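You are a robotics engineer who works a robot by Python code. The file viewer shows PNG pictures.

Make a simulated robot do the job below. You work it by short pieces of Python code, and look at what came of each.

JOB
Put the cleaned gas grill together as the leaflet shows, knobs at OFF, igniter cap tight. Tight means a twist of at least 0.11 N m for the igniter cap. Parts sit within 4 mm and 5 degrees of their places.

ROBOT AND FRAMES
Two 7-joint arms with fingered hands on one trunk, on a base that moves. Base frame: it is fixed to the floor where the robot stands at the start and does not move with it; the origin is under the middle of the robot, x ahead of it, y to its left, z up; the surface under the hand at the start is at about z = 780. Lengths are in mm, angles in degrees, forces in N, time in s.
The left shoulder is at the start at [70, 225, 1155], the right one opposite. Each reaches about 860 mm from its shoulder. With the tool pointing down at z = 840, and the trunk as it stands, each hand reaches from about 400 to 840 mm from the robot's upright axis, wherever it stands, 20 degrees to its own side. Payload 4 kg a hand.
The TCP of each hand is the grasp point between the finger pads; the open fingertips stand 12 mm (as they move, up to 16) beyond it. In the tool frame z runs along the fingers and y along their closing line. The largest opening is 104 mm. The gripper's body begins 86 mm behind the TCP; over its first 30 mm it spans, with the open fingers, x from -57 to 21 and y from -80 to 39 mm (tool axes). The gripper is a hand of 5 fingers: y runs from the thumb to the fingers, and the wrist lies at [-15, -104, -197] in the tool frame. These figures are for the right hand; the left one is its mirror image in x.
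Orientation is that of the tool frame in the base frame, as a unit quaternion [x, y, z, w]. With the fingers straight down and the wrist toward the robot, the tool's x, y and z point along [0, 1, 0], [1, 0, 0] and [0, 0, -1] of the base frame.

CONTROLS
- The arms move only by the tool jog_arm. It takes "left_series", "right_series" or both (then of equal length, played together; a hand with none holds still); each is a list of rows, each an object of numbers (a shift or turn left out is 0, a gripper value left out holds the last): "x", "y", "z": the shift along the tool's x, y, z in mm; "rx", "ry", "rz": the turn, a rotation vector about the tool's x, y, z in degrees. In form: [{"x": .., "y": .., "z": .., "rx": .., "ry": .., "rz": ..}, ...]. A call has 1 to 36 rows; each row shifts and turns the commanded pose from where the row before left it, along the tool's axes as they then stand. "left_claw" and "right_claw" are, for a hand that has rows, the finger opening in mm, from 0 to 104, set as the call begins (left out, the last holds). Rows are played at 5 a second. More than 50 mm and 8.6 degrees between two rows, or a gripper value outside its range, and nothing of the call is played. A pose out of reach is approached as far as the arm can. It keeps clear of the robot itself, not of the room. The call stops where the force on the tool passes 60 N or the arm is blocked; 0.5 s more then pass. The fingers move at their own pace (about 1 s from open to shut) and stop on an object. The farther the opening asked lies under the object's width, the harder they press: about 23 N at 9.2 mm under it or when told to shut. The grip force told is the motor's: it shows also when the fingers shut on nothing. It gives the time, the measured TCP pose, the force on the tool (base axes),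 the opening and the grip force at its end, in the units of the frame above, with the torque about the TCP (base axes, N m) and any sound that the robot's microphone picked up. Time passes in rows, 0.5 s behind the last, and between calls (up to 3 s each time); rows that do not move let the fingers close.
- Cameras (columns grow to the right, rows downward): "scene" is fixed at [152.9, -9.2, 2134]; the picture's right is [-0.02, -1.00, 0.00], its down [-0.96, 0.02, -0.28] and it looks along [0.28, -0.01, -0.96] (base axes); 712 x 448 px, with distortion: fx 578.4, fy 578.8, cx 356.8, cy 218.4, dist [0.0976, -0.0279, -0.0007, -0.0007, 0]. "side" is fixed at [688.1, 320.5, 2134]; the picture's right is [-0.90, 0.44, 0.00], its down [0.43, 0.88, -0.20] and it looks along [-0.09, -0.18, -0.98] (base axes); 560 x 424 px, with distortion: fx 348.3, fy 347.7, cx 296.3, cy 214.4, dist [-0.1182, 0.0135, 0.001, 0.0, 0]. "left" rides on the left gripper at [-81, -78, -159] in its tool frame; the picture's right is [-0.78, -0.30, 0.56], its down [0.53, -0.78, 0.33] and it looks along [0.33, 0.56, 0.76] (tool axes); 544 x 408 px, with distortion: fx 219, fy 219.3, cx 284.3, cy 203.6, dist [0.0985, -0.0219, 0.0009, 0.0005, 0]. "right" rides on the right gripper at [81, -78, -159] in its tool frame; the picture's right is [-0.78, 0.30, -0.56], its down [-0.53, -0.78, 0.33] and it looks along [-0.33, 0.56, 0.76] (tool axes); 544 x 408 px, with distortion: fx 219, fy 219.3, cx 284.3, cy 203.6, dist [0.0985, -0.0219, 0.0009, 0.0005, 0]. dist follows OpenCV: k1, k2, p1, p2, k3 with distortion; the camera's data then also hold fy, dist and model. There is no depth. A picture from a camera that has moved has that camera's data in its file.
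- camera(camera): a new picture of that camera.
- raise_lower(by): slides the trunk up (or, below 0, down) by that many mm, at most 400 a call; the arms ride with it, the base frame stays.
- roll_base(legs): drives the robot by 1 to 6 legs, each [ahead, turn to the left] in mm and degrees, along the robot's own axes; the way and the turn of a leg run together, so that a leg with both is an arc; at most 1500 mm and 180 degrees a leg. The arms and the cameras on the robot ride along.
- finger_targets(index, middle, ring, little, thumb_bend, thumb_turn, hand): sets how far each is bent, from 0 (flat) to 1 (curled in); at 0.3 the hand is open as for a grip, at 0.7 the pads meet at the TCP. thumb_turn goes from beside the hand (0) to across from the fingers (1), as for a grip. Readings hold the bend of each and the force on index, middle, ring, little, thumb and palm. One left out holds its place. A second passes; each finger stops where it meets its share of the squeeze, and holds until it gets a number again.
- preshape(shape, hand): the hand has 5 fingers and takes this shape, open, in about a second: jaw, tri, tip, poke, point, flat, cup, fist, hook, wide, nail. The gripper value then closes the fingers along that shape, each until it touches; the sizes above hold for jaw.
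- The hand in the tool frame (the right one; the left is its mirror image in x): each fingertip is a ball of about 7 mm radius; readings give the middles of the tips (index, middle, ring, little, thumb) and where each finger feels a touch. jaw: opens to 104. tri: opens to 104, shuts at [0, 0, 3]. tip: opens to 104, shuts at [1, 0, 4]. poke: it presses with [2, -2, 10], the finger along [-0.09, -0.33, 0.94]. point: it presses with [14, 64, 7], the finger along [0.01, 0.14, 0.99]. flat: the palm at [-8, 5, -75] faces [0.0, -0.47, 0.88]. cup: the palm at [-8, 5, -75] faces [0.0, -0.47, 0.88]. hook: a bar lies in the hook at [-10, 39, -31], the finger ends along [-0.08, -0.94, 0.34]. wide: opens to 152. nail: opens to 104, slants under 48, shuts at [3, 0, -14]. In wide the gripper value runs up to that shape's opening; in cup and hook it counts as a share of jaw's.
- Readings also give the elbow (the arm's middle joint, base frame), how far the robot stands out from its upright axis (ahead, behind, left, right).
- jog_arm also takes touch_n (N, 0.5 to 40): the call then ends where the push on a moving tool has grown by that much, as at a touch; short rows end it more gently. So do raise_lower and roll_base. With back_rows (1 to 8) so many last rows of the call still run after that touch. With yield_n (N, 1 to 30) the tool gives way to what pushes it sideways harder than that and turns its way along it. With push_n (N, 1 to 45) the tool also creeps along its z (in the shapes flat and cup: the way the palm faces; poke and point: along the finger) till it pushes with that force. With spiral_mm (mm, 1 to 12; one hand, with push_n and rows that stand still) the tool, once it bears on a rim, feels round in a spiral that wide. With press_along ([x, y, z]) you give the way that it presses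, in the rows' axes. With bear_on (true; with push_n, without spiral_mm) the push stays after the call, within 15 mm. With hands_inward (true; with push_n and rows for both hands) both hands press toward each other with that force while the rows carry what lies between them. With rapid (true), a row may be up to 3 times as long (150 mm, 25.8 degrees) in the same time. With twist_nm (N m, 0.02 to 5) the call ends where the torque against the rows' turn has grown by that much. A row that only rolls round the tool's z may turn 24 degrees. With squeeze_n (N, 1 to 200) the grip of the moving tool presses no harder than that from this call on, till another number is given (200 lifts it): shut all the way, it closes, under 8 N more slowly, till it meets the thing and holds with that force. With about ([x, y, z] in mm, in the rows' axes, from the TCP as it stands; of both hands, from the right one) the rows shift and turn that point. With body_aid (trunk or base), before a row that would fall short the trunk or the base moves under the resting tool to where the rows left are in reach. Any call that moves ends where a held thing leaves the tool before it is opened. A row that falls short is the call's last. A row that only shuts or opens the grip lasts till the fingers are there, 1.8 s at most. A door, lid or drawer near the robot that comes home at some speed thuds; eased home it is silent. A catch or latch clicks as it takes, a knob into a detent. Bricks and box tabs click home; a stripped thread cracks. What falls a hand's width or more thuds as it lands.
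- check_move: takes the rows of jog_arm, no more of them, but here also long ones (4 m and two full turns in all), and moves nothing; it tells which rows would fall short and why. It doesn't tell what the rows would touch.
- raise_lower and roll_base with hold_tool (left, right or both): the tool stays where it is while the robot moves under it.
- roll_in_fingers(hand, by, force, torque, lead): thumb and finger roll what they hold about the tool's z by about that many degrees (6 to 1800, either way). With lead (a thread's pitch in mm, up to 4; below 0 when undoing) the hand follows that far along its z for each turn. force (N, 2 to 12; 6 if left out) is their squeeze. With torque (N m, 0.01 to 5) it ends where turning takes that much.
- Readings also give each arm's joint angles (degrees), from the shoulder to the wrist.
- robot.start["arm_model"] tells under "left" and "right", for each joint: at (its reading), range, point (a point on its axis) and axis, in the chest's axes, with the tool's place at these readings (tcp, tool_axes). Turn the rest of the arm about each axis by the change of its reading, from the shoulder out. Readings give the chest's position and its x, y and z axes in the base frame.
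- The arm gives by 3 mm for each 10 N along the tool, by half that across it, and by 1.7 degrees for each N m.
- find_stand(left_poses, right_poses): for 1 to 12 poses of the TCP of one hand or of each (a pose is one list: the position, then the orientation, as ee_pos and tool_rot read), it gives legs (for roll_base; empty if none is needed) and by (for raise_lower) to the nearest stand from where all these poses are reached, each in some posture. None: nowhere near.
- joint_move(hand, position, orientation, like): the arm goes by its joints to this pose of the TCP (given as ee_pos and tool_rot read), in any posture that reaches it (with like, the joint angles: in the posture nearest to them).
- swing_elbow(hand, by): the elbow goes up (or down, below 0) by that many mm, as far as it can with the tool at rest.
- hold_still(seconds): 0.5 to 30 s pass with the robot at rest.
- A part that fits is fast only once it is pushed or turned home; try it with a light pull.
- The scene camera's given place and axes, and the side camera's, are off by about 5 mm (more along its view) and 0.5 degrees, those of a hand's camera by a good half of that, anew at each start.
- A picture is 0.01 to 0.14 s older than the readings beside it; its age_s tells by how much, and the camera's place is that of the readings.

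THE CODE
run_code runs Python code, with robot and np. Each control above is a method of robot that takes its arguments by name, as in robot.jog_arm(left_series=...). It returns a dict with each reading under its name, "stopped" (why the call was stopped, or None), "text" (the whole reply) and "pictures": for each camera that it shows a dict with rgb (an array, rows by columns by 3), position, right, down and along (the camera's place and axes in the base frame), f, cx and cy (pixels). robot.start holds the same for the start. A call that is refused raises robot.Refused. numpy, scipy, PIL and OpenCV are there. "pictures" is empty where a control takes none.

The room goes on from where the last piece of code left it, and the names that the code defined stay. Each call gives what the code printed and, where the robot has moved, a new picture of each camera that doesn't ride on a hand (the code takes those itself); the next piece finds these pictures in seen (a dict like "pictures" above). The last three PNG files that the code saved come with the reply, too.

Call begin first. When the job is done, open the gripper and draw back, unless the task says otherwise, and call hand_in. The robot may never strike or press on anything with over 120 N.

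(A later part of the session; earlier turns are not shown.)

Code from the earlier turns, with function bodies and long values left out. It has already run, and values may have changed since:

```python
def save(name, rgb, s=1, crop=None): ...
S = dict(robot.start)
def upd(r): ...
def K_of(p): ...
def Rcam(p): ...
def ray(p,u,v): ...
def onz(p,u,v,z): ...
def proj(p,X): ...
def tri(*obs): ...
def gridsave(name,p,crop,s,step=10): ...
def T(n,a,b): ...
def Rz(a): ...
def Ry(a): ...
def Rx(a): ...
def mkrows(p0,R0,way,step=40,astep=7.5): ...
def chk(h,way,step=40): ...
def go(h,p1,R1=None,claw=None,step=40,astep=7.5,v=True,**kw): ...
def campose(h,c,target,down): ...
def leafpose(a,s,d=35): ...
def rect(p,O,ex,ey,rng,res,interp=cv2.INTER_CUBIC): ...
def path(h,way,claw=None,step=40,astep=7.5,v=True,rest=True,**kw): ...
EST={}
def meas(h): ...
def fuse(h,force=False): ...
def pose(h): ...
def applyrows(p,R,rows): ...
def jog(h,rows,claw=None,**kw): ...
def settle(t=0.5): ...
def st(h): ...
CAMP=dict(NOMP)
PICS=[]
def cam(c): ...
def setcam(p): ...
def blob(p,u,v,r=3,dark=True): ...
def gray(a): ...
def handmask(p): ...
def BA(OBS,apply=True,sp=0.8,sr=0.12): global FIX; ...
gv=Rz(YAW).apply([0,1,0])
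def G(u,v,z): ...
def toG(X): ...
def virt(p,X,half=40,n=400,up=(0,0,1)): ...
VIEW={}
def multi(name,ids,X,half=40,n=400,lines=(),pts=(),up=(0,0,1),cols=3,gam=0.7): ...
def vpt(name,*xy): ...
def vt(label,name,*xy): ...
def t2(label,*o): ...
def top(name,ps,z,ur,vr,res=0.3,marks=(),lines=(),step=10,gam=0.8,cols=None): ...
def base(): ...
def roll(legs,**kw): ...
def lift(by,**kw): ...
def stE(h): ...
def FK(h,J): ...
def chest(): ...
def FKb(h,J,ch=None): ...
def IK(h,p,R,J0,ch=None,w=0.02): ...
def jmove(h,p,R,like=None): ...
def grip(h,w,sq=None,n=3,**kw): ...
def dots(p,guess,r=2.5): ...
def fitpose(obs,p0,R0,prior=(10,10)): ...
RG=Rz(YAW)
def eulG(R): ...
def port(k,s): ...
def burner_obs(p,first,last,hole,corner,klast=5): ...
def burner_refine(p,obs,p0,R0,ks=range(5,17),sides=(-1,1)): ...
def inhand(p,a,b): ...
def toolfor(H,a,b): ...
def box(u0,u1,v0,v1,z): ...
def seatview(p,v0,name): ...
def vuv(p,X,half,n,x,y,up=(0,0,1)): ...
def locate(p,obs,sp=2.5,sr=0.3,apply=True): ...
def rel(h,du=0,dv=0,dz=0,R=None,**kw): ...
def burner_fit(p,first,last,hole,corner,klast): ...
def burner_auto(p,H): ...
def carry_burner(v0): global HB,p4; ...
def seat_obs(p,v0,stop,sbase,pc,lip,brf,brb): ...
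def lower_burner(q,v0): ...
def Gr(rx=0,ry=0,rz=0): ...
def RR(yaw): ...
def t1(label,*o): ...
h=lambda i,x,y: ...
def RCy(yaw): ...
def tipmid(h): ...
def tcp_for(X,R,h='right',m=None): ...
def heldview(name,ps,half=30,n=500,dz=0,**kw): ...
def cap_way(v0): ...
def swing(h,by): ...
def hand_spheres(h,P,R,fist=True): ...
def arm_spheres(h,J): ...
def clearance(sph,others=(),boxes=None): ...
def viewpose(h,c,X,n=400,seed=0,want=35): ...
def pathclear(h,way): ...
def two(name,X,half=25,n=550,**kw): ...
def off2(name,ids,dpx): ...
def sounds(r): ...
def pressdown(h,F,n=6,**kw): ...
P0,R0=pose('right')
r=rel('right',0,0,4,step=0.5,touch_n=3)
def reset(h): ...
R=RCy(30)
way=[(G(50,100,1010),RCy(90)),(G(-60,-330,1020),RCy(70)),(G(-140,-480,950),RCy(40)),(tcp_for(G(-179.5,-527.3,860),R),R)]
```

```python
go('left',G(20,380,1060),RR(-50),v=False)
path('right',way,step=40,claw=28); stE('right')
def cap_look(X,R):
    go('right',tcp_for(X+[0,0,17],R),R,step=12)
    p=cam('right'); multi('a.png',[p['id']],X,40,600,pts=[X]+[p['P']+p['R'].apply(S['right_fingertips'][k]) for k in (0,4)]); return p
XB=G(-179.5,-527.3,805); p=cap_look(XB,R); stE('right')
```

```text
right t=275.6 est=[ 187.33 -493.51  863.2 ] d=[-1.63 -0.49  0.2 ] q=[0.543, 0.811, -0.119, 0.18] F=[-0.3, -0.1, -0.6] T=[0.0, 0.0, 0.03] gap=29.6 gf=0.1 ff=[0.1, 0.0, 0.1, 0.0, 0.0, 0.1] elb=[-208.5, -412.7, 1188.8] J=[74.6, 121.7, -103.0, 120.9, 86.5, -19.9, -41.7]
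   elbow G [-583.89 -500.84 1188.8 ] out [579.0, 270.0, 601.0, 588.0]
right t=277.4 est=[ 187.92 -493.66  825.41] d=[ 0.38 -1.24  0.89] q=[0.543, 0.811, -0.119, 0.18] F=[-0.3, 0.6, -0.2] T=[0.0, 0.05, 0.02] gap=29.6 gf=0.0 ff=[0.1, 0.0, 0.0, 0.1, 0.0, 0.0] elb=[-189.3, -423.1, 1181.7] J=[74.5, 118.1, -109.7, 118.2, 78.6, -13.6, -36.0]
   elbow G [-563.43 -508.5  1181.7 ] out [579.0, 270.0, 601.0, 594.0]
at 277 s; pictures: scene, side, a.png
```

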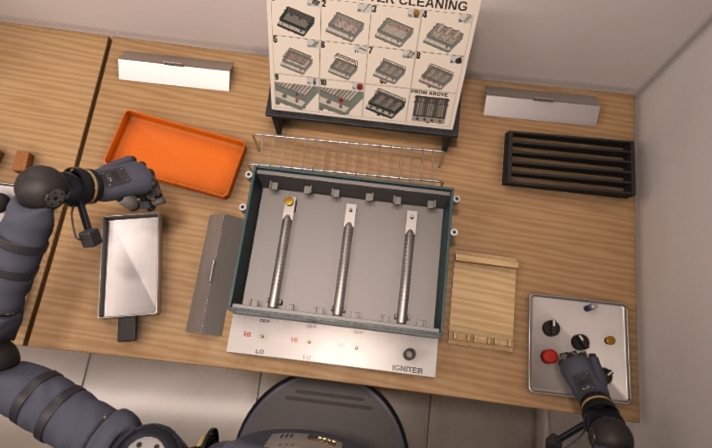

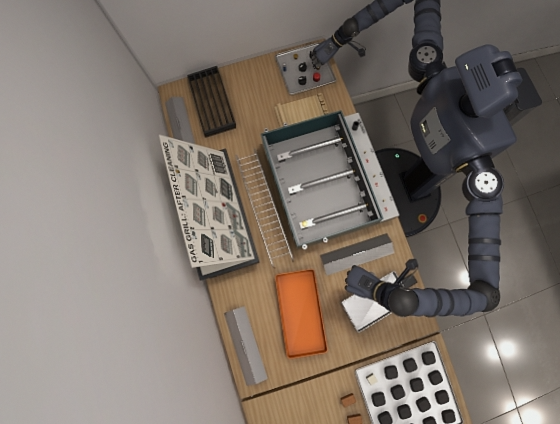

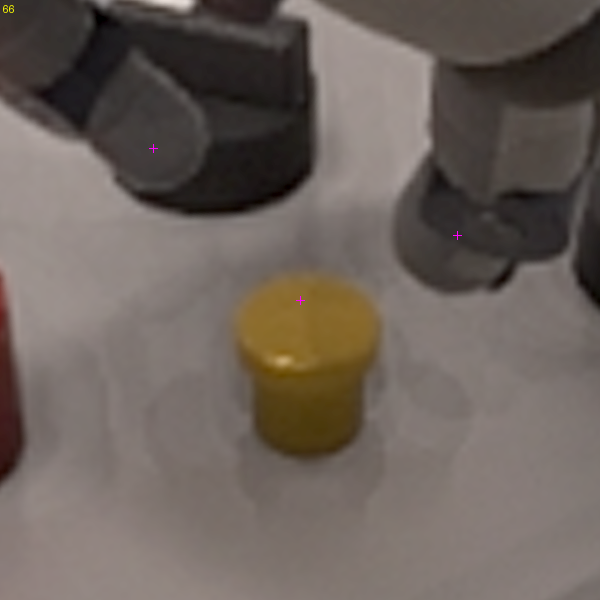

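```python
def cap_down(p,X,xy,frac=0.6):
    o=vpt('a.png',xy)[0]; Y=onz(*o,X[2]); ex=VIEW['a.png'][p['id']][1]; d=Y-X; d=ex*(d@ex)+frac*(d-ex*(d@ex)); print('corr',RG.inv().apply(d))
    P,R=pose('right'); go('right',tcp_for(X+d+[0,0,-3],R),R,step=7,v=False,touch_n=4)
    r=rel('right',0,0,-15,step=2,touch_n=3); print(toG(pose('right')[0]+R.apply([0,0,3.4])))
    rel('right',0,0,1.5,v=False)
    p=cam('right'); heldview('a.png',[p],half=30,n=600); return p
p=cap_down(p,XB,(308,320))
```

```text
corr [-2.69  0.39  0.  ]
STOPPED stopped in row 8 (right hand): the force on the tool changed by as much as was asked; the commanded pose now lies on the row's line, as far along as the tool got
right t=281.8 est=[ 185.33 -492.77  796.3 ] d=[ 0.17  1.57 -0.1 ] q=[0.546, 0.81, -0.121, 0.178] F=[0.5, 0.3, 0.4] T=[-0.01, 0.0, 0.0] gap=29.6 gf=0.0 ff=[0.7, 0.0, 0.0, 0.1, 0.3, 0.0] elb=[-182.2, -427.0, 1166.8] J=[80.1, 116.0, -118.6, 116.1, 66.8, -11.3, -26.8]
   err [ 0.    0.   -6.11]
[-182.05 -527.06  793.22]
at 283 s; pictures: scene, side, a.png
```

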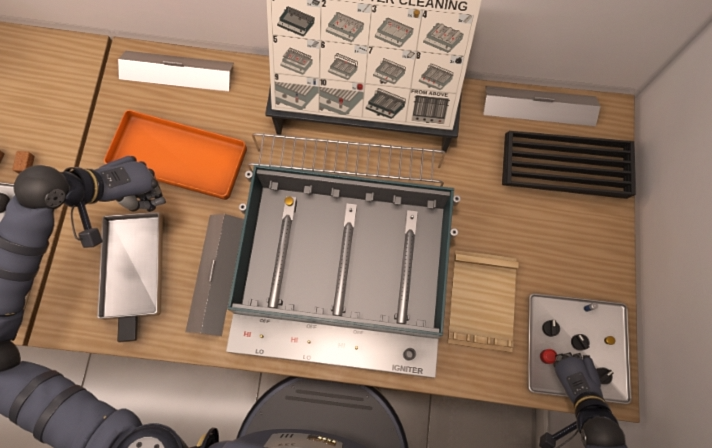

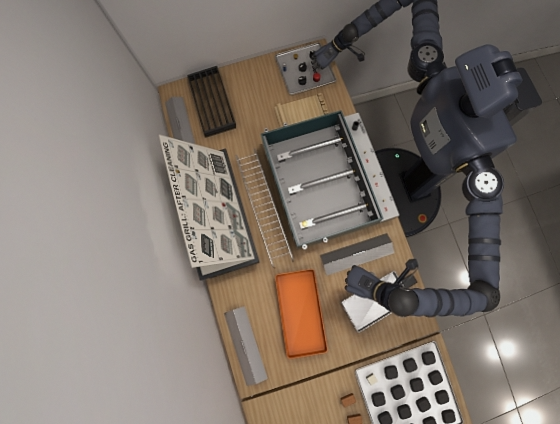

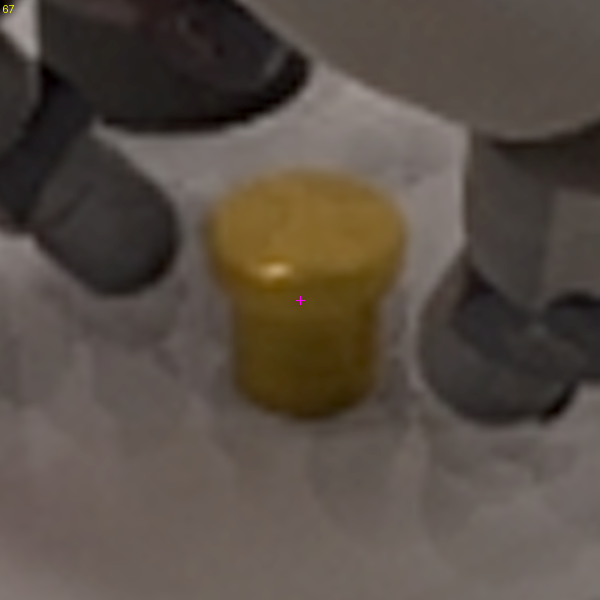

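```python
def tmove(h,x=0,y=0,z=0,**kw):
    r=jog(h,[dict(x=x,y=y,z=z)],**kw); settle(); return r
tmove('right',y=-1.2)
grip('right',0,8); p1=cam('right')
rel('right',0,0,40,step=8,v=False); p2=cam('right')
R=RCy(90)
path('right',cap_way(0.4)[:3],step=35); stE('right')
if S['right_elbow'][2]<1130: swing('right',1140-S['right_elbow'][2])
go('right',tcp_for(G(100,0.4,950),R),R,step=20); stE('right'); p3=cam('right')
heldview('a.png',[p1,p2,p3],n=400)
vp=viewpose('left',G(-20,100,1030),G(105,0.4,890)); print(pathclear('left',[vp]),chk('left',[vp])[:100])
```

```text
right t=286.2 est=[ 184.52 -493.27  797.33] d=[ 0.68 -0.13 -1.03] q=[0.546, 0.81, -0.121, 0.178] F=[0.1, 0.1, -0.4] T=[0.0, -0.01, 0.01] gap=13.6 gf=8.0 ff=[6.9, 0.0, 0.0, 0.0, 6.7, 0.1] elb=[-185.2, -426.3, 1167.6] J=[78.8, 115.9, -117.7, 115.9, 68.1, -10.7, -27.7]
   tips [[1.0, 10.6, 3.9], [-7.8, -2.5, -56.8], [-25.2, -5.8, -65.0], [-37.2, -6.4, -69.8], [-0.5, -14.4, 2.0]]
right t=293.4 est=[ 498.58   -4.83 1009.76] d=[ 1.32  1.63 -0.86] q=[0.069, 0.974, -0.017, 0.214] F=[0.0, 0.4, 0.7] T=[-0.01, -0.03, 0.0] gap=13.6 gf=8.0 ff=[6.5, 0.0, 0.0, 0.0, 6.6, 0.0] elb=[245.6, -350.4, 1131.1] J=[85.4, 33.5, -76.6, 101.7, 82.9, -58.4, -29.8]
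   elbow G [-142.72 -376.49 1131.1 ] out [592.0, 270.0, 601.0, 461.0]
right t=295.3 est=[536.69 -10.47 952.96] d=[ 0.81 -0.53 -0.56] q=[0.069, 0.974, -0.017, 0.214] F=[0.8, -0.5, -1.0] T=[0.0, -0.01, 0.02] gap=13.6 gf=7.7 ff=[6.6, 0.0, 0.1, 0.0, 6.6, 0.1] elb=[251.9, -336.1, 1106.8] J=[79.8, 31.0, -79.0, 92.6, 81.9, -52.7, -38.3]
   elbow G [-138.46 -361.46 1106.8 ] out [632.0, 270.0, 602.0, 450.0]
none 0
Traceback (most recent call last):
  File "code65", line 12, in <module>
    vp=viewpose('left',G(-20,100,1030),G(105,0.4,890)); print(pathclear('left',[vp]),chk('left',[vp])[:100])
                                                              ~~~~~~~~~^^^^^^^^^^^^^
  File "code53", line 40, in pathclear
    for w in mkrows(p,R,way,30,6): p,R=applyrows(p,R,[w]); m=min(m,clearance(hand_spheres(h,p,R),oth))
             ~~~~~~^^^^^^^^^^^^^^
  File "code4", line 11, in mkrows
    for p1,R1 in way:
        ^^^^^
TypeError: cannot unpack non-iterable NoneType object
at 295 s; pictures: scene, side, a.png
```

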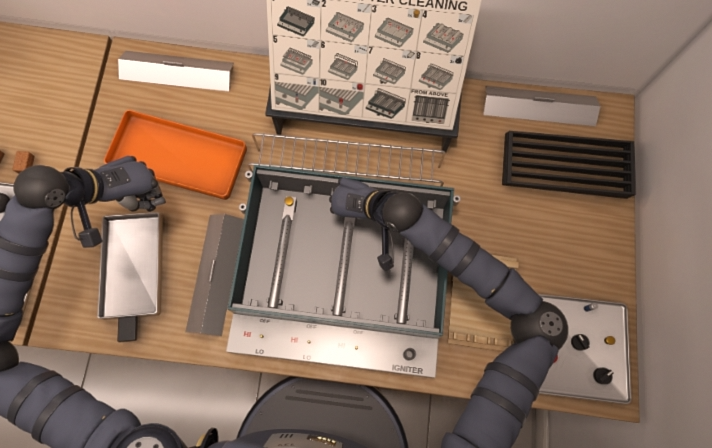

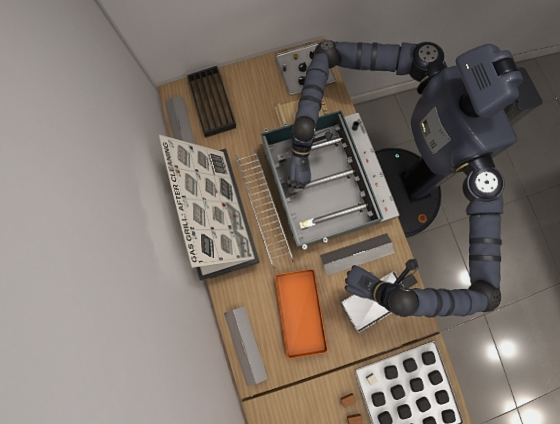

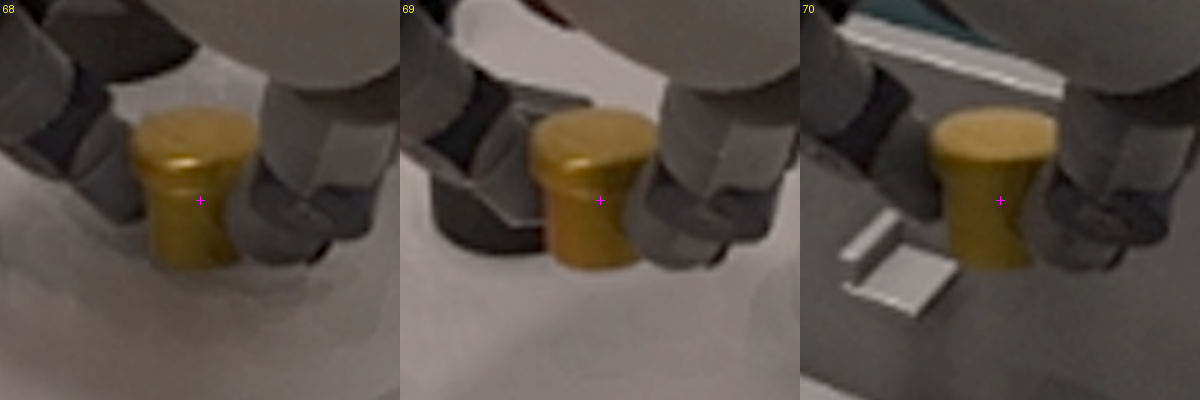

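```python
R=Gr(ry=-6)*RCy(90)
go('right',tcp_for(G(105,0.4,915),R),R,step=12,touch_n=5); stE('right')
def findview(h,cs,X,want=30):
    for c in cs:
        vp=viewpose(h,c,X,n=600,want=want)
        if vp is not None:
            pc=pathclear(h,[vp]); t=chk(h,[vp]); print(toG(c),pc,t[:100])
            if pc>want-5 and t.startswith('every'): return vp
vp=findview('left',[G(-50,110,1040),G(-60,130,1060),G(-70,150,1080),G(-90,170,1100)],G(105,0.4,890))
```

```text
right t=297.6 est=[541.37 -11.12 917.76] d=[ 1.23 -0.58 -0.86] q=[0.065, 0.961, -0.018, 0.267] F=[-1.6, -0.5, -0.2] T=[-0.01, 0.01, 0.0] gap=12.7 gf=8.3 ff=[7.1, 0.0, 0.0, 0.0, 6.9, 0.0] elb=[240.5, -343.4, 1083.5] J=[75.4, 32.3, -80.8, 95.4, 72.0, -45.9, -36.8]
   elbow G [-148.74 -370.26 1083.5 ] out [629.0, 270.0, 602.0, 455.0]
view [ 141.74  123.03 1003.78] turn 45 clear 54 64 [463. 131.] [ 49.93  35.81 -47.82 112.36  21.17 -56.46   3.77]
[ -50.  110. 1040.] 53.91888016553685 every row is in reach
left fingertips at the last pose, as now bent (base frame): [[550.0, 104.0, 10
at 298 s; pictures: scene, side
```

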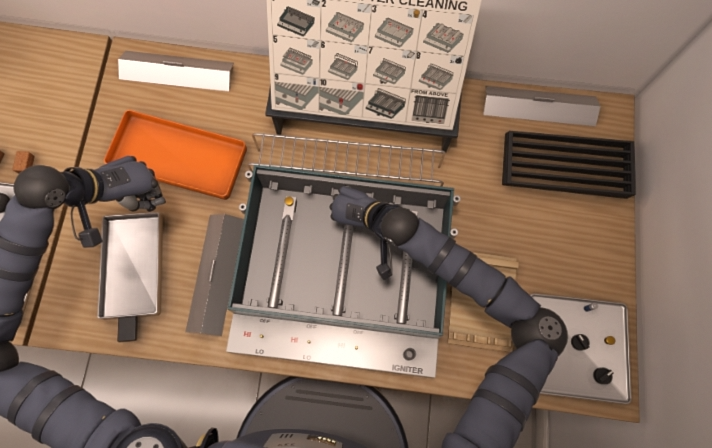

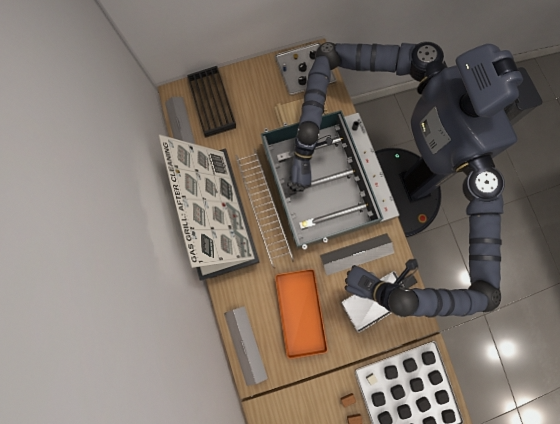

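```python
go('left',*vp); stE('left')
rel('right',0,0,-14,step=6,touch_n=5)
a_,b_=two('a.png',G(105,0.4,892))
```

```text
left t=300.8 est=[ 595.94  105.15 1003.65] d=[-2.54  0.45 -1.05] q=[0.877, 0.294, 0.363, 0.111] F=[-0.1, -0.9, -0.9] T=[-0.04, 0.02, -0.03] gap=0.1 gf=0.1 ff=[0.0, 0.0, 0.1, 0.0, 0.0, 0.1] elb=[304.3, 471.0, 1026.0] J=[59.8, 41.1, -60.0, 113.1, 21.0, -54.2, 15.0]
   elbow G [-197.91  445.15 1026.  ] out [649.0, 270.0, 505.0, 455.0]
right t=302.3 est=[541.43 -11.17 903.89] d=[ 0.47 -0.43  0.81] q=[0.065, 0.961, -0.018, 0.267] F=[0.8, 0.2, -0.6] T=[0.01, 0.02, 0.0] gap=12.6 gf=8.3 ff=[7.3, 0.0, 0.0, 0.0, 7.2, 0.1] elb=[239.5, -342.1, 1080.8] J=[75.5, 32.4, -82.5, 95.1, 71.7, -44.2, -36.5]
at 302 s; pictures: scene, side, a.png
```

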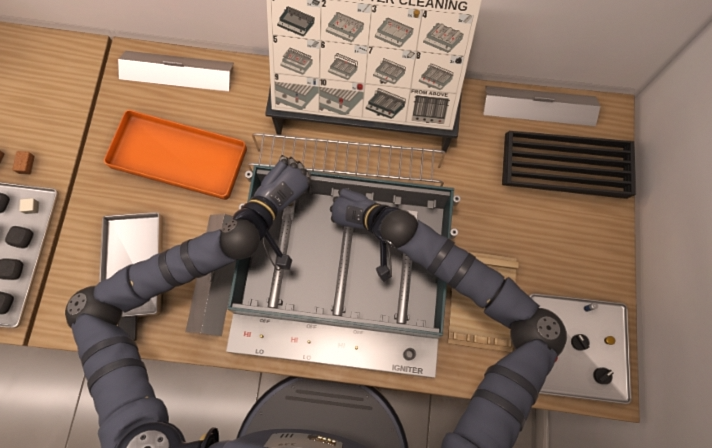

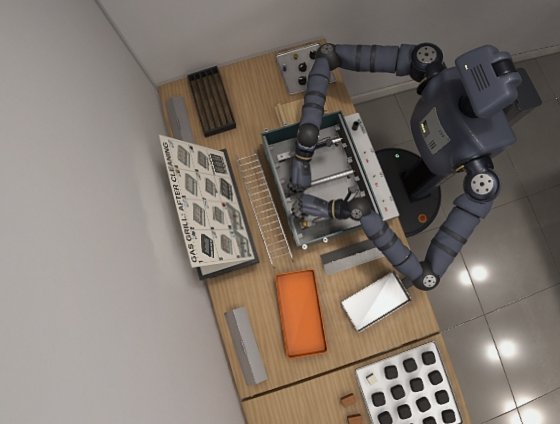

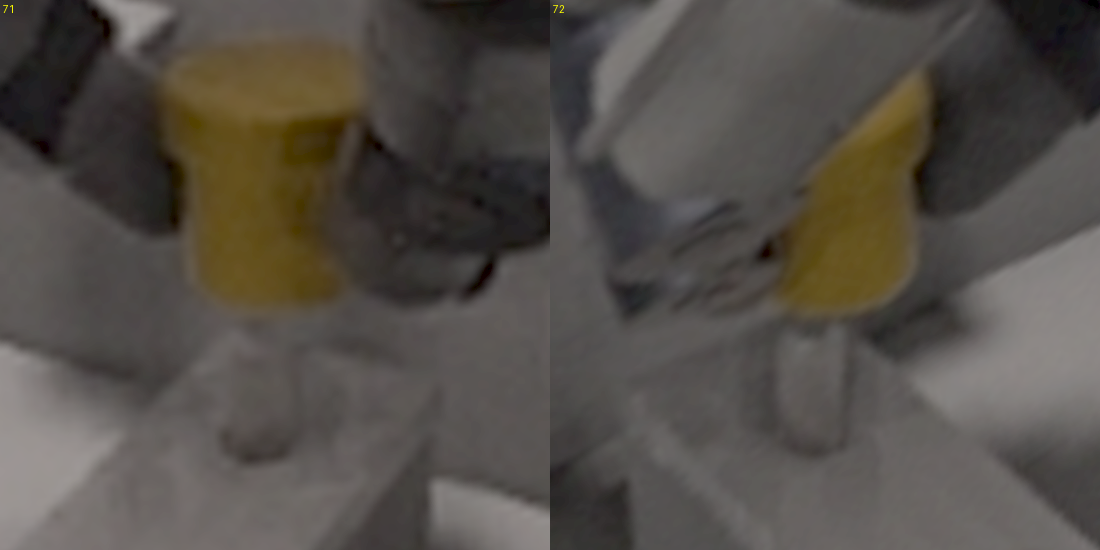

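```python
d=off2('a.png',[a_['id'],b_['id']],[15,26]); print(d)
R=Gr(ry=-9)*RCy(90)
rel('right',-d[0]*.85-0.2,-d[1]*.85,-3,R=R,step=3,touch_n=4)
a_,b_=two('a.png',G(105,0.4,892))
```

```text
[-1.11 -2.11]
right t=303.8 est=[542.34  -9.48 900.85] d=[-0.64  0.18 -0.25] q=[0.064, 0.954, -0.021, 0.291] F=[0.1, -0.1, -0.7] T=[-0.01, -0.01, 0.02] gap=12.6 gf=8.6 ff=[7.2, 0.2, 0.0, 0.1, 7.1, 0.0] elb=[237.5, -342.8, 1074.2] J=[74.6, 32.7, -82.8, 96.9, 66.4, -42.7, -34.1]
at 304 s; pictures: scene, side, a.png
```

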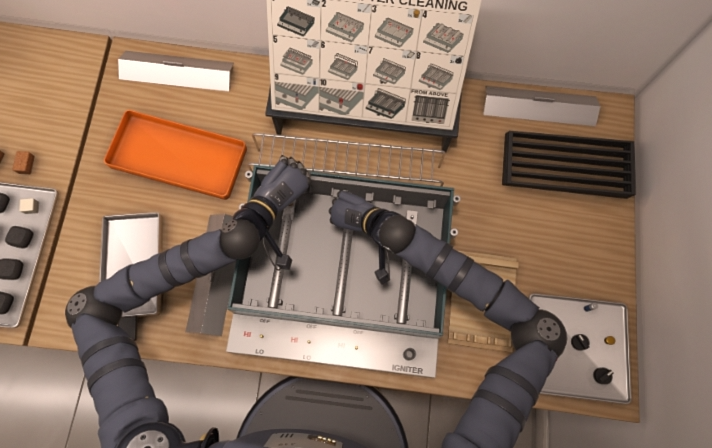

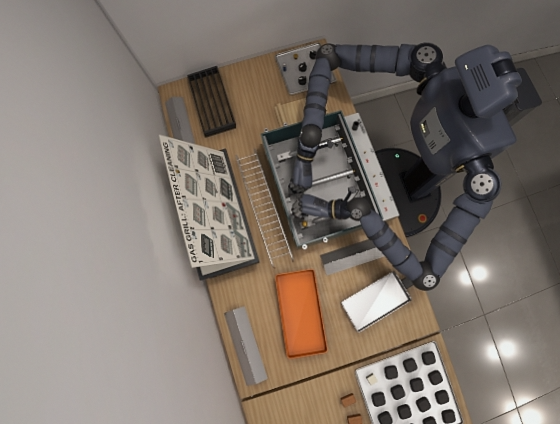

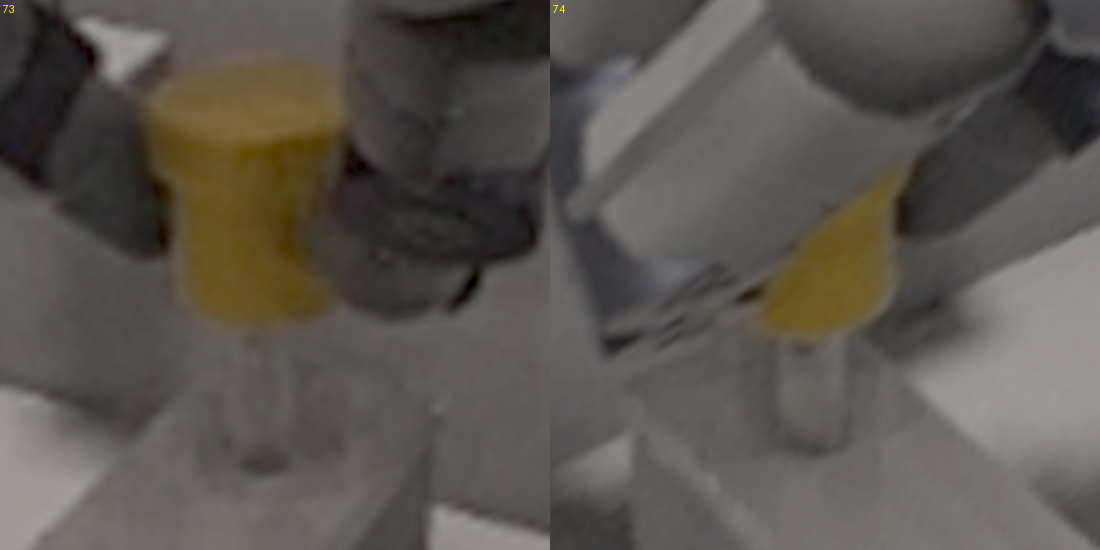

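```python
z0=pose('right')[0][2]
r=rel('right',0.3,0,-17,step=1.5,touch_n=5); print('down',z0-pose('right')[0][2],sounds(r))
a_,b_=two('a.png',G(105,0.4,885))
```

```text
right t=307.1 est=[542.53  -9.59 883.78] d=[-1.13 -0.71 -0.58] q=[0.065, 0.954, -0.02, 0.291] F=[-0.6, 0.8, 0.1] T=[-0.02, 0.03, 0.03] gap=13.9 gf=7.9 ff=[6.6, 0.1, 0.0, 0.0, 7.3, 0.0] elb=[236.2, -339.5, 1067.4] J=[72.8, 32.5, -83.3, 96.0, 65.1, -41.2, -34.4]
down 17.074261553192628 []
at 307 s; pictures: scene, side, a.png
```

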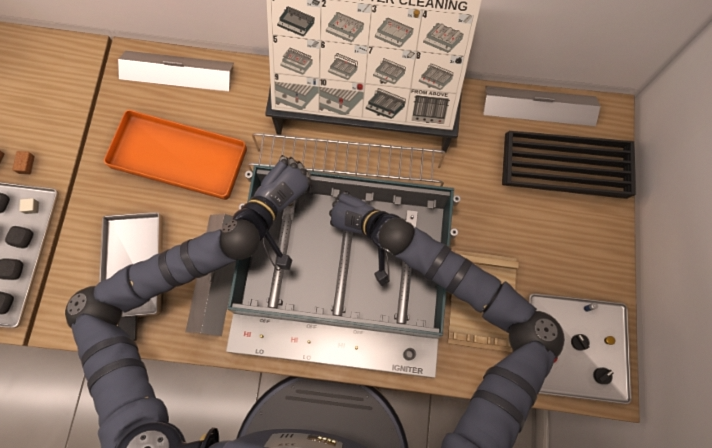

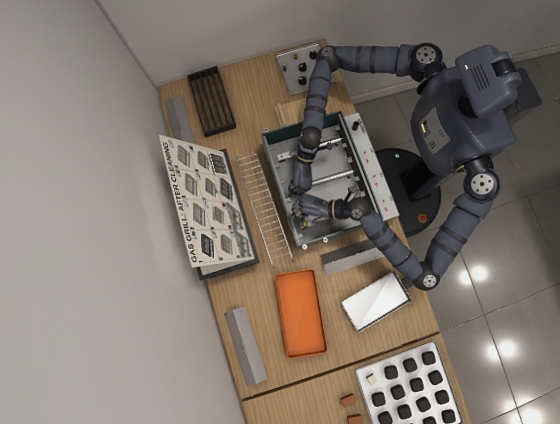

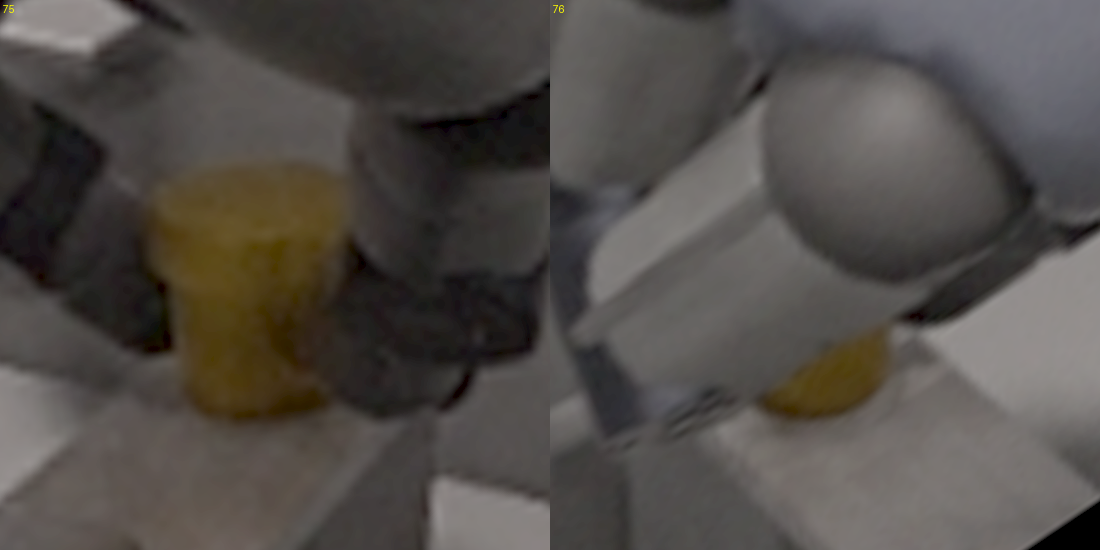

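```python
def cap_press(v0):
    r=grip('right',28); print(sounds(r))
    rel('right',0,0,25,step=8,v=False)
    grip('right',0,8)
    t=np.array(S['right_fingertips']); m=(t[0]+t[4])/2
    tmove('right',y=-float(m[1])*0.6)
    r=rel('right',0,0,-14,step=2,touch_n=4); print(sounds(r)); print('ball mid',toG(pose('right')[0]+pose('right')[1].apply([0,0,3.4])))
    r=pressdown('right',12); reset('right')
    rel('right',-3,0,55,step=12,v=False)
    two('a.png',G(105,v0,885))
cap_press(0.4)
```

```text
right t=309.5 est=[542.53  -9.59 883.78] d=[-0.83 -0.61 -0.78] q=[0.064, 0.954, -0.021, 0.291] F=[0.6, 0.7, 0.2] T=[0.03, 0.05, 0.01] gap=28.9 gf=0.2 ff=[0.1, 0.0, 0.0, 0.0, 0.0, 0.1] elb=[239.8, -339.5, 1068.3] J=[72.8, 32.4, -83.4, 95.9, 65.1, -41.2, -34.5]
   tips [[0.1, 21.2, 3.5], [-10.1, -4.4, -47.6], [-25.9, -7.4, -55.0], [-36.1, -8.7, -61.9], [-0.1, -22.0, 3.3]]
[]
right t=313.8 est=[542.58  -9.55 908.65] d=[ 0.52  0.45 -1.15] q=[0.064, 0.954, -0.021, 0.291] F=[-0.9, 0.3, 0.7] T=[0.05, 0.0, -0.03] gap=0.0 gf=8.3 ff=[0.0, 0.0, 0.1, 0.0, 0.1, 0.0] elb=[239.0, -344.5, 1079.3] J=[74.9, 32.7, -82.2, 97.1, 66.8, -43.5, -34.1]
   tips [[1.6, 2.9, 4.5], [-8.7, -4.1, -54.8], [-24.6, -7.3, -61.7], [-36.0, -7.7, -68.1], [-2.0, -6.4, 2.5]]
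STOPPED stopped in row 5 (right hand): the force on the tool changed by as much as was asked; the commanded pose now lies on the row's line, as far along as the tool got
right t=317.0 est=[542.72  -8.51 902.4 ] d=[ 0.48  0.61 -0.3 ] q=[0.064, 0.954, -0.021, 0.291] F=[-1.8, -0.2, 2.1] T=[-0.01, -0.01, -0.02] gap=0.0 gf=7.5 ff=[0.0, 0.0, 0.0, 0.1, 0.0, 0.0] elb=[238.1, -341.6, 1077.9] J=[74.3, 32.4, -82.3, 96.8, 66.2, -43.2, -34.0]
   err [ 0.    0.   -7.75]
['heard: snap', "stopped in row 5 (right hand): the force on the tool changed by as much as was asked; the commanded pose now lies on the row's line, as far along as the tool got"]
ball mid [106.29   3.12 899.58]
right t=318.7 est=[543.12  -5.16 897.77] d=[-1.62 -0.04  3.43] q=[0.064, 0.953, -0.02, 0.296] F=[-3.8, -1.2, 12.6] T=[-0.13, -0.03, -0.06] gap=0.0 gf=8.2 ff=[0.0, 0.0, 0.0, 0.0, 14.0, 0.1] elb=[240.3, -339.9, 1073.7] J=[73.9, 32.2, -82.3, 96.9, 65.1, -42.8, -33.5]
[]
at 321 s; pictures: scene, side, a.png
```

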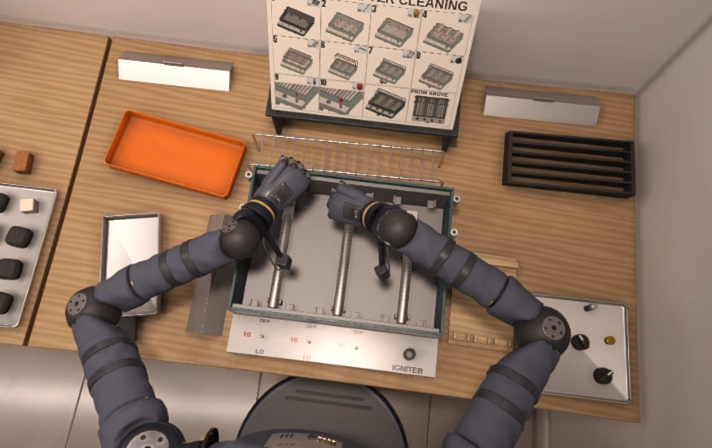

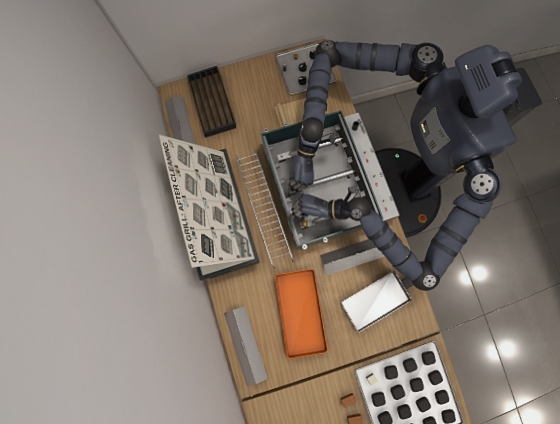

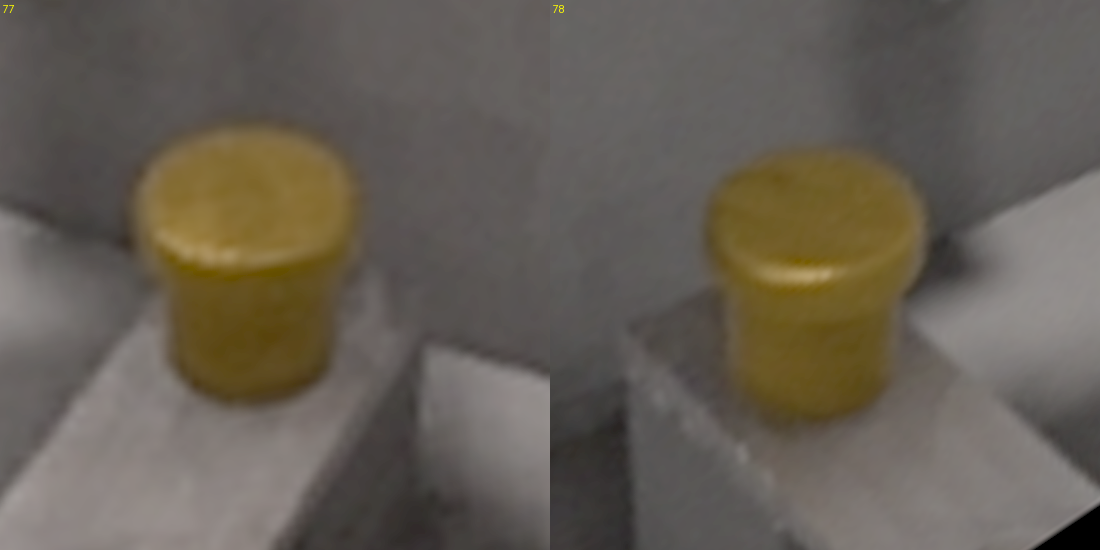

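```python
go('left',G(20,300,1080),RR(-50),v=False)
R=RCy(20); XC=G(-104.5,-609,805)
way=[(G(50,-40,1010),RCy(90)),(G(-60,-330,1020),RCy(60)),(G(-90,-520,960),RCy(25)),(tcp_for(XC+[0,0,70],R),R)]
t=chk('right',way+[(tcp_for(XC-[0,0,13],R),R)]); print(t[:300])
if t.startswith('every'):
    path('right',way,step=40,claw=28); stE('right')
    p=cap_look(XC,R); stE('right')
```

```text
every row is in reach
right fingertips at the last pose, as now bent (base frame): [[253.0, -583.0, 789.0], [243.0, -573.0, 841.0], [242.0, -585.0, 855.0], [243.0, -592.0, 865.0], [243.0, -589.0, 791.0]]
right t=330.5 est=[ 251.42 -585.27  877.38] d=[ 0.68 -1.43 -1.38] q=[0.614, 0.76, -0.139, 0.165] F=[0.5, 0.3, 0.1] T=[-0.02, 0.05, 0.04] gap=28.5 gf=0.1 ff=[0.1, 0.0, 0.1, 0.0, 0.0, 0.0] elb=[-137.0, -448.9, 1171.4] J=[73.4, 108.0, -94.8, 102.2, 86.0, -25.7, -31.4]
   elbow G [-508.07 -526.83 1171.4 ] out [578.0, 270.0, 592.0, 652.0]
right t=332.4 est=[ 250.65 -584.11  824.43] d=[-1.25  1.31 -1.93] q=[0.614, 0.76, -0.139, 0.165] F=[-0.3, 0.5, -0.5] T=[0.0, 0.01, 0.04] gap=28.5 gf=0.0 ff=[0.1, 0.0, 0.1, 0.1, 0.1, 0.0] elb=[-119.9, -455.0, 1168.7] J=[70.0, 104.4, -101.3, 99.6, 80.2, -16.0, -25.7]
   elbow G [-490.3  -530.52 1168.7 ] out [578.0, 270.0, 591.0, 650.0]
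at 332 s; pictures: scene, side, a.png
```

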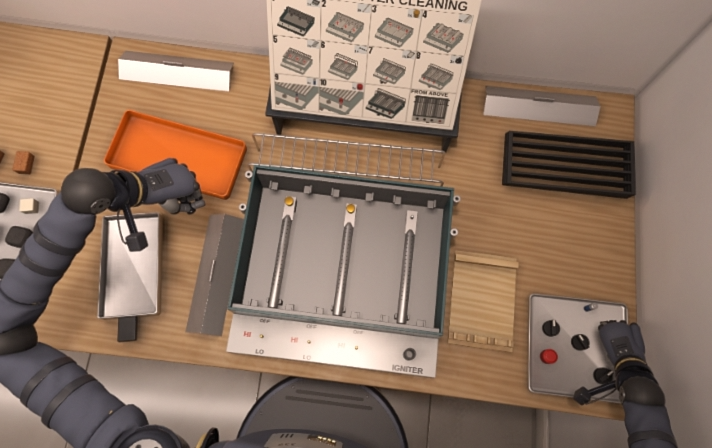

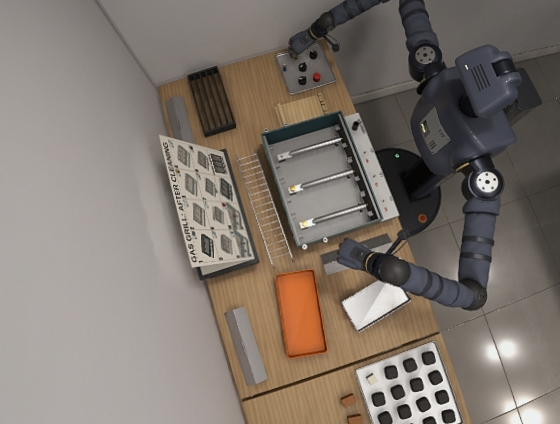

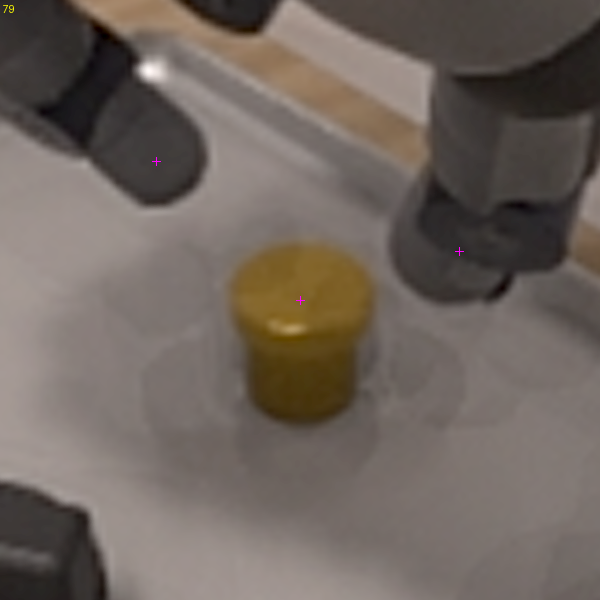

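```python
p=cap_down(p,XC,(305,289))
```

```text
corr [ 0.63 -1.44  0.  ]
STOPPED stopped in row 7 (right hand): the force on the tool changed by as much as was asked; the commanded pose now lies on the row's line, as far along as the tool got
right t=336.5 est=[ 251.28 -586.05  796.6 ] d=[-1.58  1.25 -0.1 ] q=[0.614, 0.76, -0.139, 0.165] F=[0.0, -0.4, 0.9] T=[-0.05, 0.02, 0.05] gap=29.5 gf=0.0 ff=[0.2, 0.0, 0.1, 0.1, 0.1, 0.1] elb=[-104.7, -459.1, 1163.2] J=[68.5, 101.5, -104.5, 96.9, 76.3, -11.4, -21.4]
   err [ 0.    0.   -6.29]
[-104.1  -610.46  793.52]
at 337 s; pictures: scene, side, a.png
```

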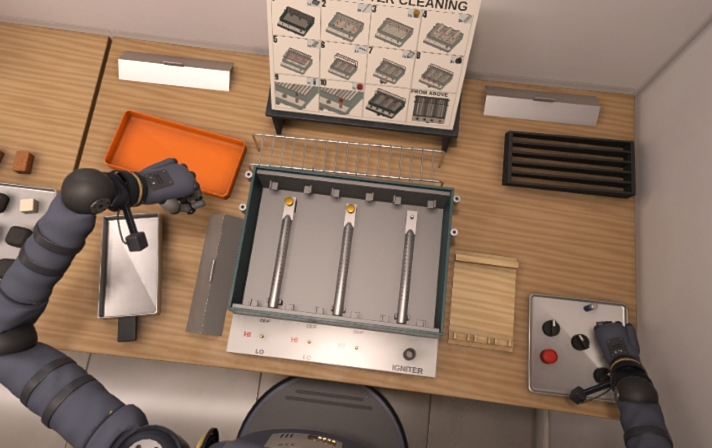

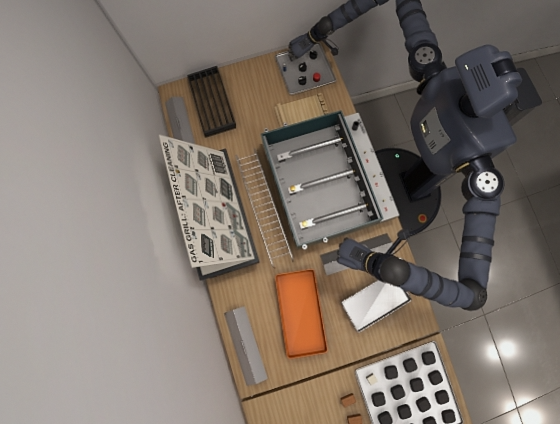

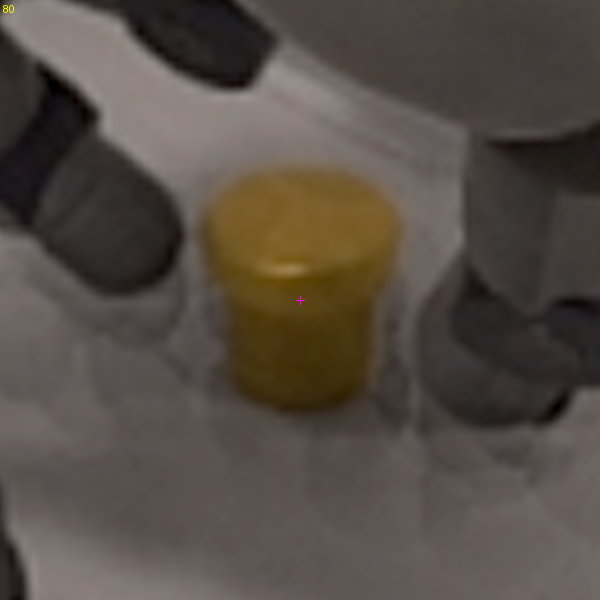

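```python
tmove('right',y=-0.7)
grip('right',0,8); p1=cam('right')
rel('right',0,0,50,step=8,v=False); p2=cam('right')
R=Gr(rz=-20)*Gr(ry=-7)*RCy(90)
path('right',[(G(-90,-540,960),RCy(25)),(G(-40,-330,1020),RCy(55)),(G(60,-135,1020),R)],step=35); stE('right')
go('right',tcp_for(G(100,-140,950),R),R,step=20); stE('right'); p3=cam('right')
heldview('a.png',[p1,p2,p3],n=400)
print('cam at seat',toG(tcp_for(G(105,-140,881),R)+R.apply(CAMP['right'])))
vp=findview('left',[G(-20,0,1040),G(-30,20,1060),G(-40,50,1080),G(-50,80,1100)],G(105,-140,890),want=40)
```

```text
right t=340.6 est=[ 250.03 -585.8   798.1 ] d=[-1.13  1.4  -0.1 ] q=[0.614, 0.76, -0.139, 0.165] F=[-1.0, -0.4, -0.6] T=[-0.02, -0.02, -0.02] gap=12.4 gf=6.8 ff=[6.0, 0.1, 0.1, 0.1, 6.0, 0.0] elb=[-107.6, -458.5, 1162.6] J=[68.5, 101.7, -104.2, 97.1, 76.7, -11.6, -21.8]
   tips [[1.1, 10.5, 4.6], [-8.1, -1.6, -57.1], [-24.3, -4.9, -65.2], [-35.3, -5.8, -69.8], [0.3, -13.8, 2.4]]
right t=347.7 est=[ 479.83 -139.09 1020.35] d=[0.67 0.49 0.95] q=[0.235, 0.932, -0.065, 0.268] F=[-0.4, -0.4, -0.3] T=[-0.01, 0.03, -0.01] gap=10.8 gf=8.2 ff=[6.9, 0.1, 0.0, 0.0, 6.9, 0.0] elb=[159.4, -426.1, 1126.9] J=[81.1, 52.9, -71.0, 116.7, 67.1, -61.1, -14.2]
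   elbow G [-217.65 -463.36 1126.9 ] out [588.0, 270.0, 592.0, 549.0]
right t=349.6 est=[ 516.89 -149.01  952.89] d=[-0.89 -1.19  0.01] q=[0.235, 0.932, -0.065, 0.268] F=[-0.7, 0.5, 0.5] T=[0.01, -0.03, 0.02] gap=11.7 gf=7.8 ff=[7.7, 0.0, 0.0, 0.0, 7.5, 0.1] elb=[164.0, -417.1, 1102.7] J=[75.4, 51.2, -75.6, 109.2, 62.1, -51.9, -18.2]
   elbow G [-214.34 -453.81 1102.7 ] out [624.0, 270.0, 591.0, 543.0]
cam at seat [ -64.85 -160.37  974.99]
view [ 173.05    1.58 1008.75] turn 47 clear 55 44 [488.  74.] [ 64.65  20.29 -63.54  97.42  16.99 -57.27   8.25]
[ -20.    0. 1040.] 55.25562900178383 every row is in reach
left fingertips at the last pose, as now bent (base frame): [[561.0, -21.0, 10
at 350 s; pictures: scene, side, a.png
```

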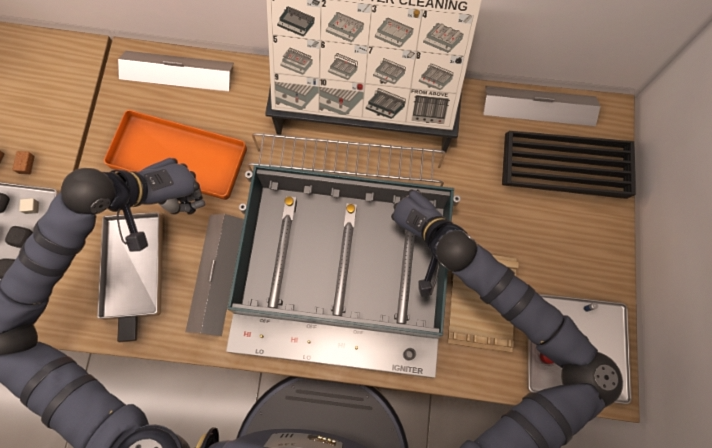

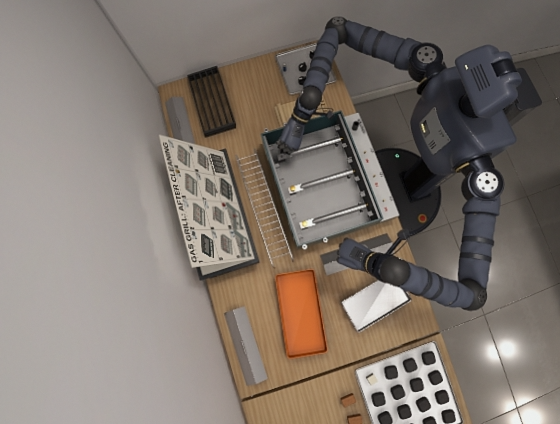

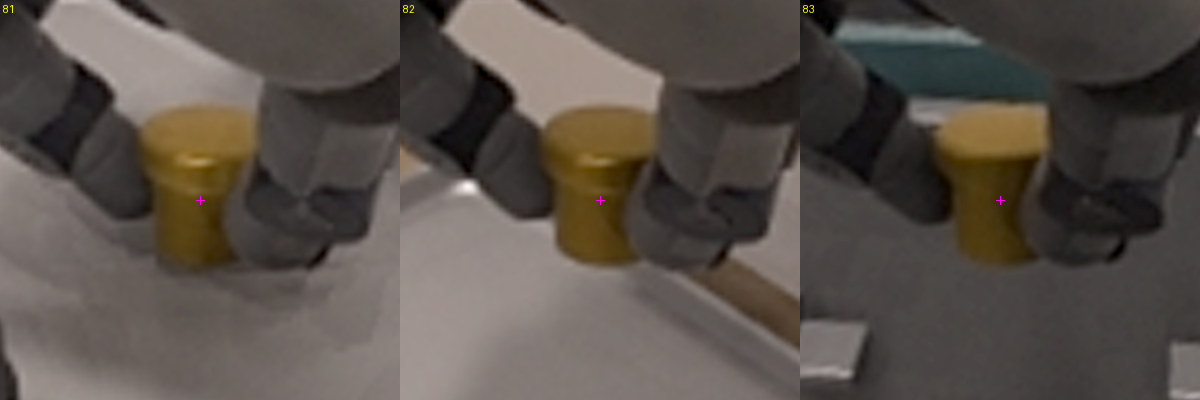

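```python
go('right',tcp_for(G(105.5,-139.5,915),R),R,step=12,touch_n=5,v=False)
P,Rl=vp
go('left',P+gv*100+[0,0,40],Rl,v=False); swing('left',70)
go('left',P,Rl); stE('left')
rel('right',0,0,-15,step=6,touch_n=5)
a_,b_=two('a.png',G(105,-140.1,892))
```

```text
left t=356.2 est=[ 623.93   79.4  1049.15] d=[-2.43 -0.5   2.15] q=[0.885, 0.243, 0.385, 0.094] F=[1.0, -0.4, 0.4] T=[-0.01, 0.01, 0.01] gap=0.1 gf=0.0 ff=[0.0, 0.0, 0.0, 0.0, 0.0, 0.1] elb=[334.6, 461.7, 1133.2] J=[83.9, 40.3, -81.8, 105.0, 29.9, -46.6, 19.4]
   elbow G [-166.61  440.12 1133.2 ] out [681.0, 270.0, 492.0, 538.0]
left t=357.8 est=[ 610.15  -19.48 1008.88] d=[-3.95  0.38  1.42] q=[0.885, 0.242, 0.386, 0.093] F=[-0.1, -0.1, -1.0] T=[-0.02, 0.02, -0.02] gap=0.1 gf=0.0 ff=[0.0, 0.0, 0.1, 0.0, 0.0, 0.0] elb=[365.3, 375.8, 1097.8] J=[78.9, 24.5, -82.8, 98.2, 18.3, -53.2, 26.6]
   elbow G [-124.36  359.28 1097.8 ] out [679.0, 270.0, 408.0, 538.0]
right t=359.3 est=[ 522.93 -149.22  903.2 ] d=[ 1.37 -0.28  1.1 ] q=[0.231, 0.933, -0.064, 0.268] F=[-0.7, -0.5, -0.2] T=[-0.01, 0.01, -0.02] gap=11.7 gf=7.8 ff=[7.6, 0.0, 0.0, 0.1, 7.6, 0.0] elb=[166.0, -410.9, 1082.0] J=[69.8, 49.8, -77.5, 105.6, 57.2, -46.2, -19.0]
at 359 s; pictures: scene, side, a.png
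```

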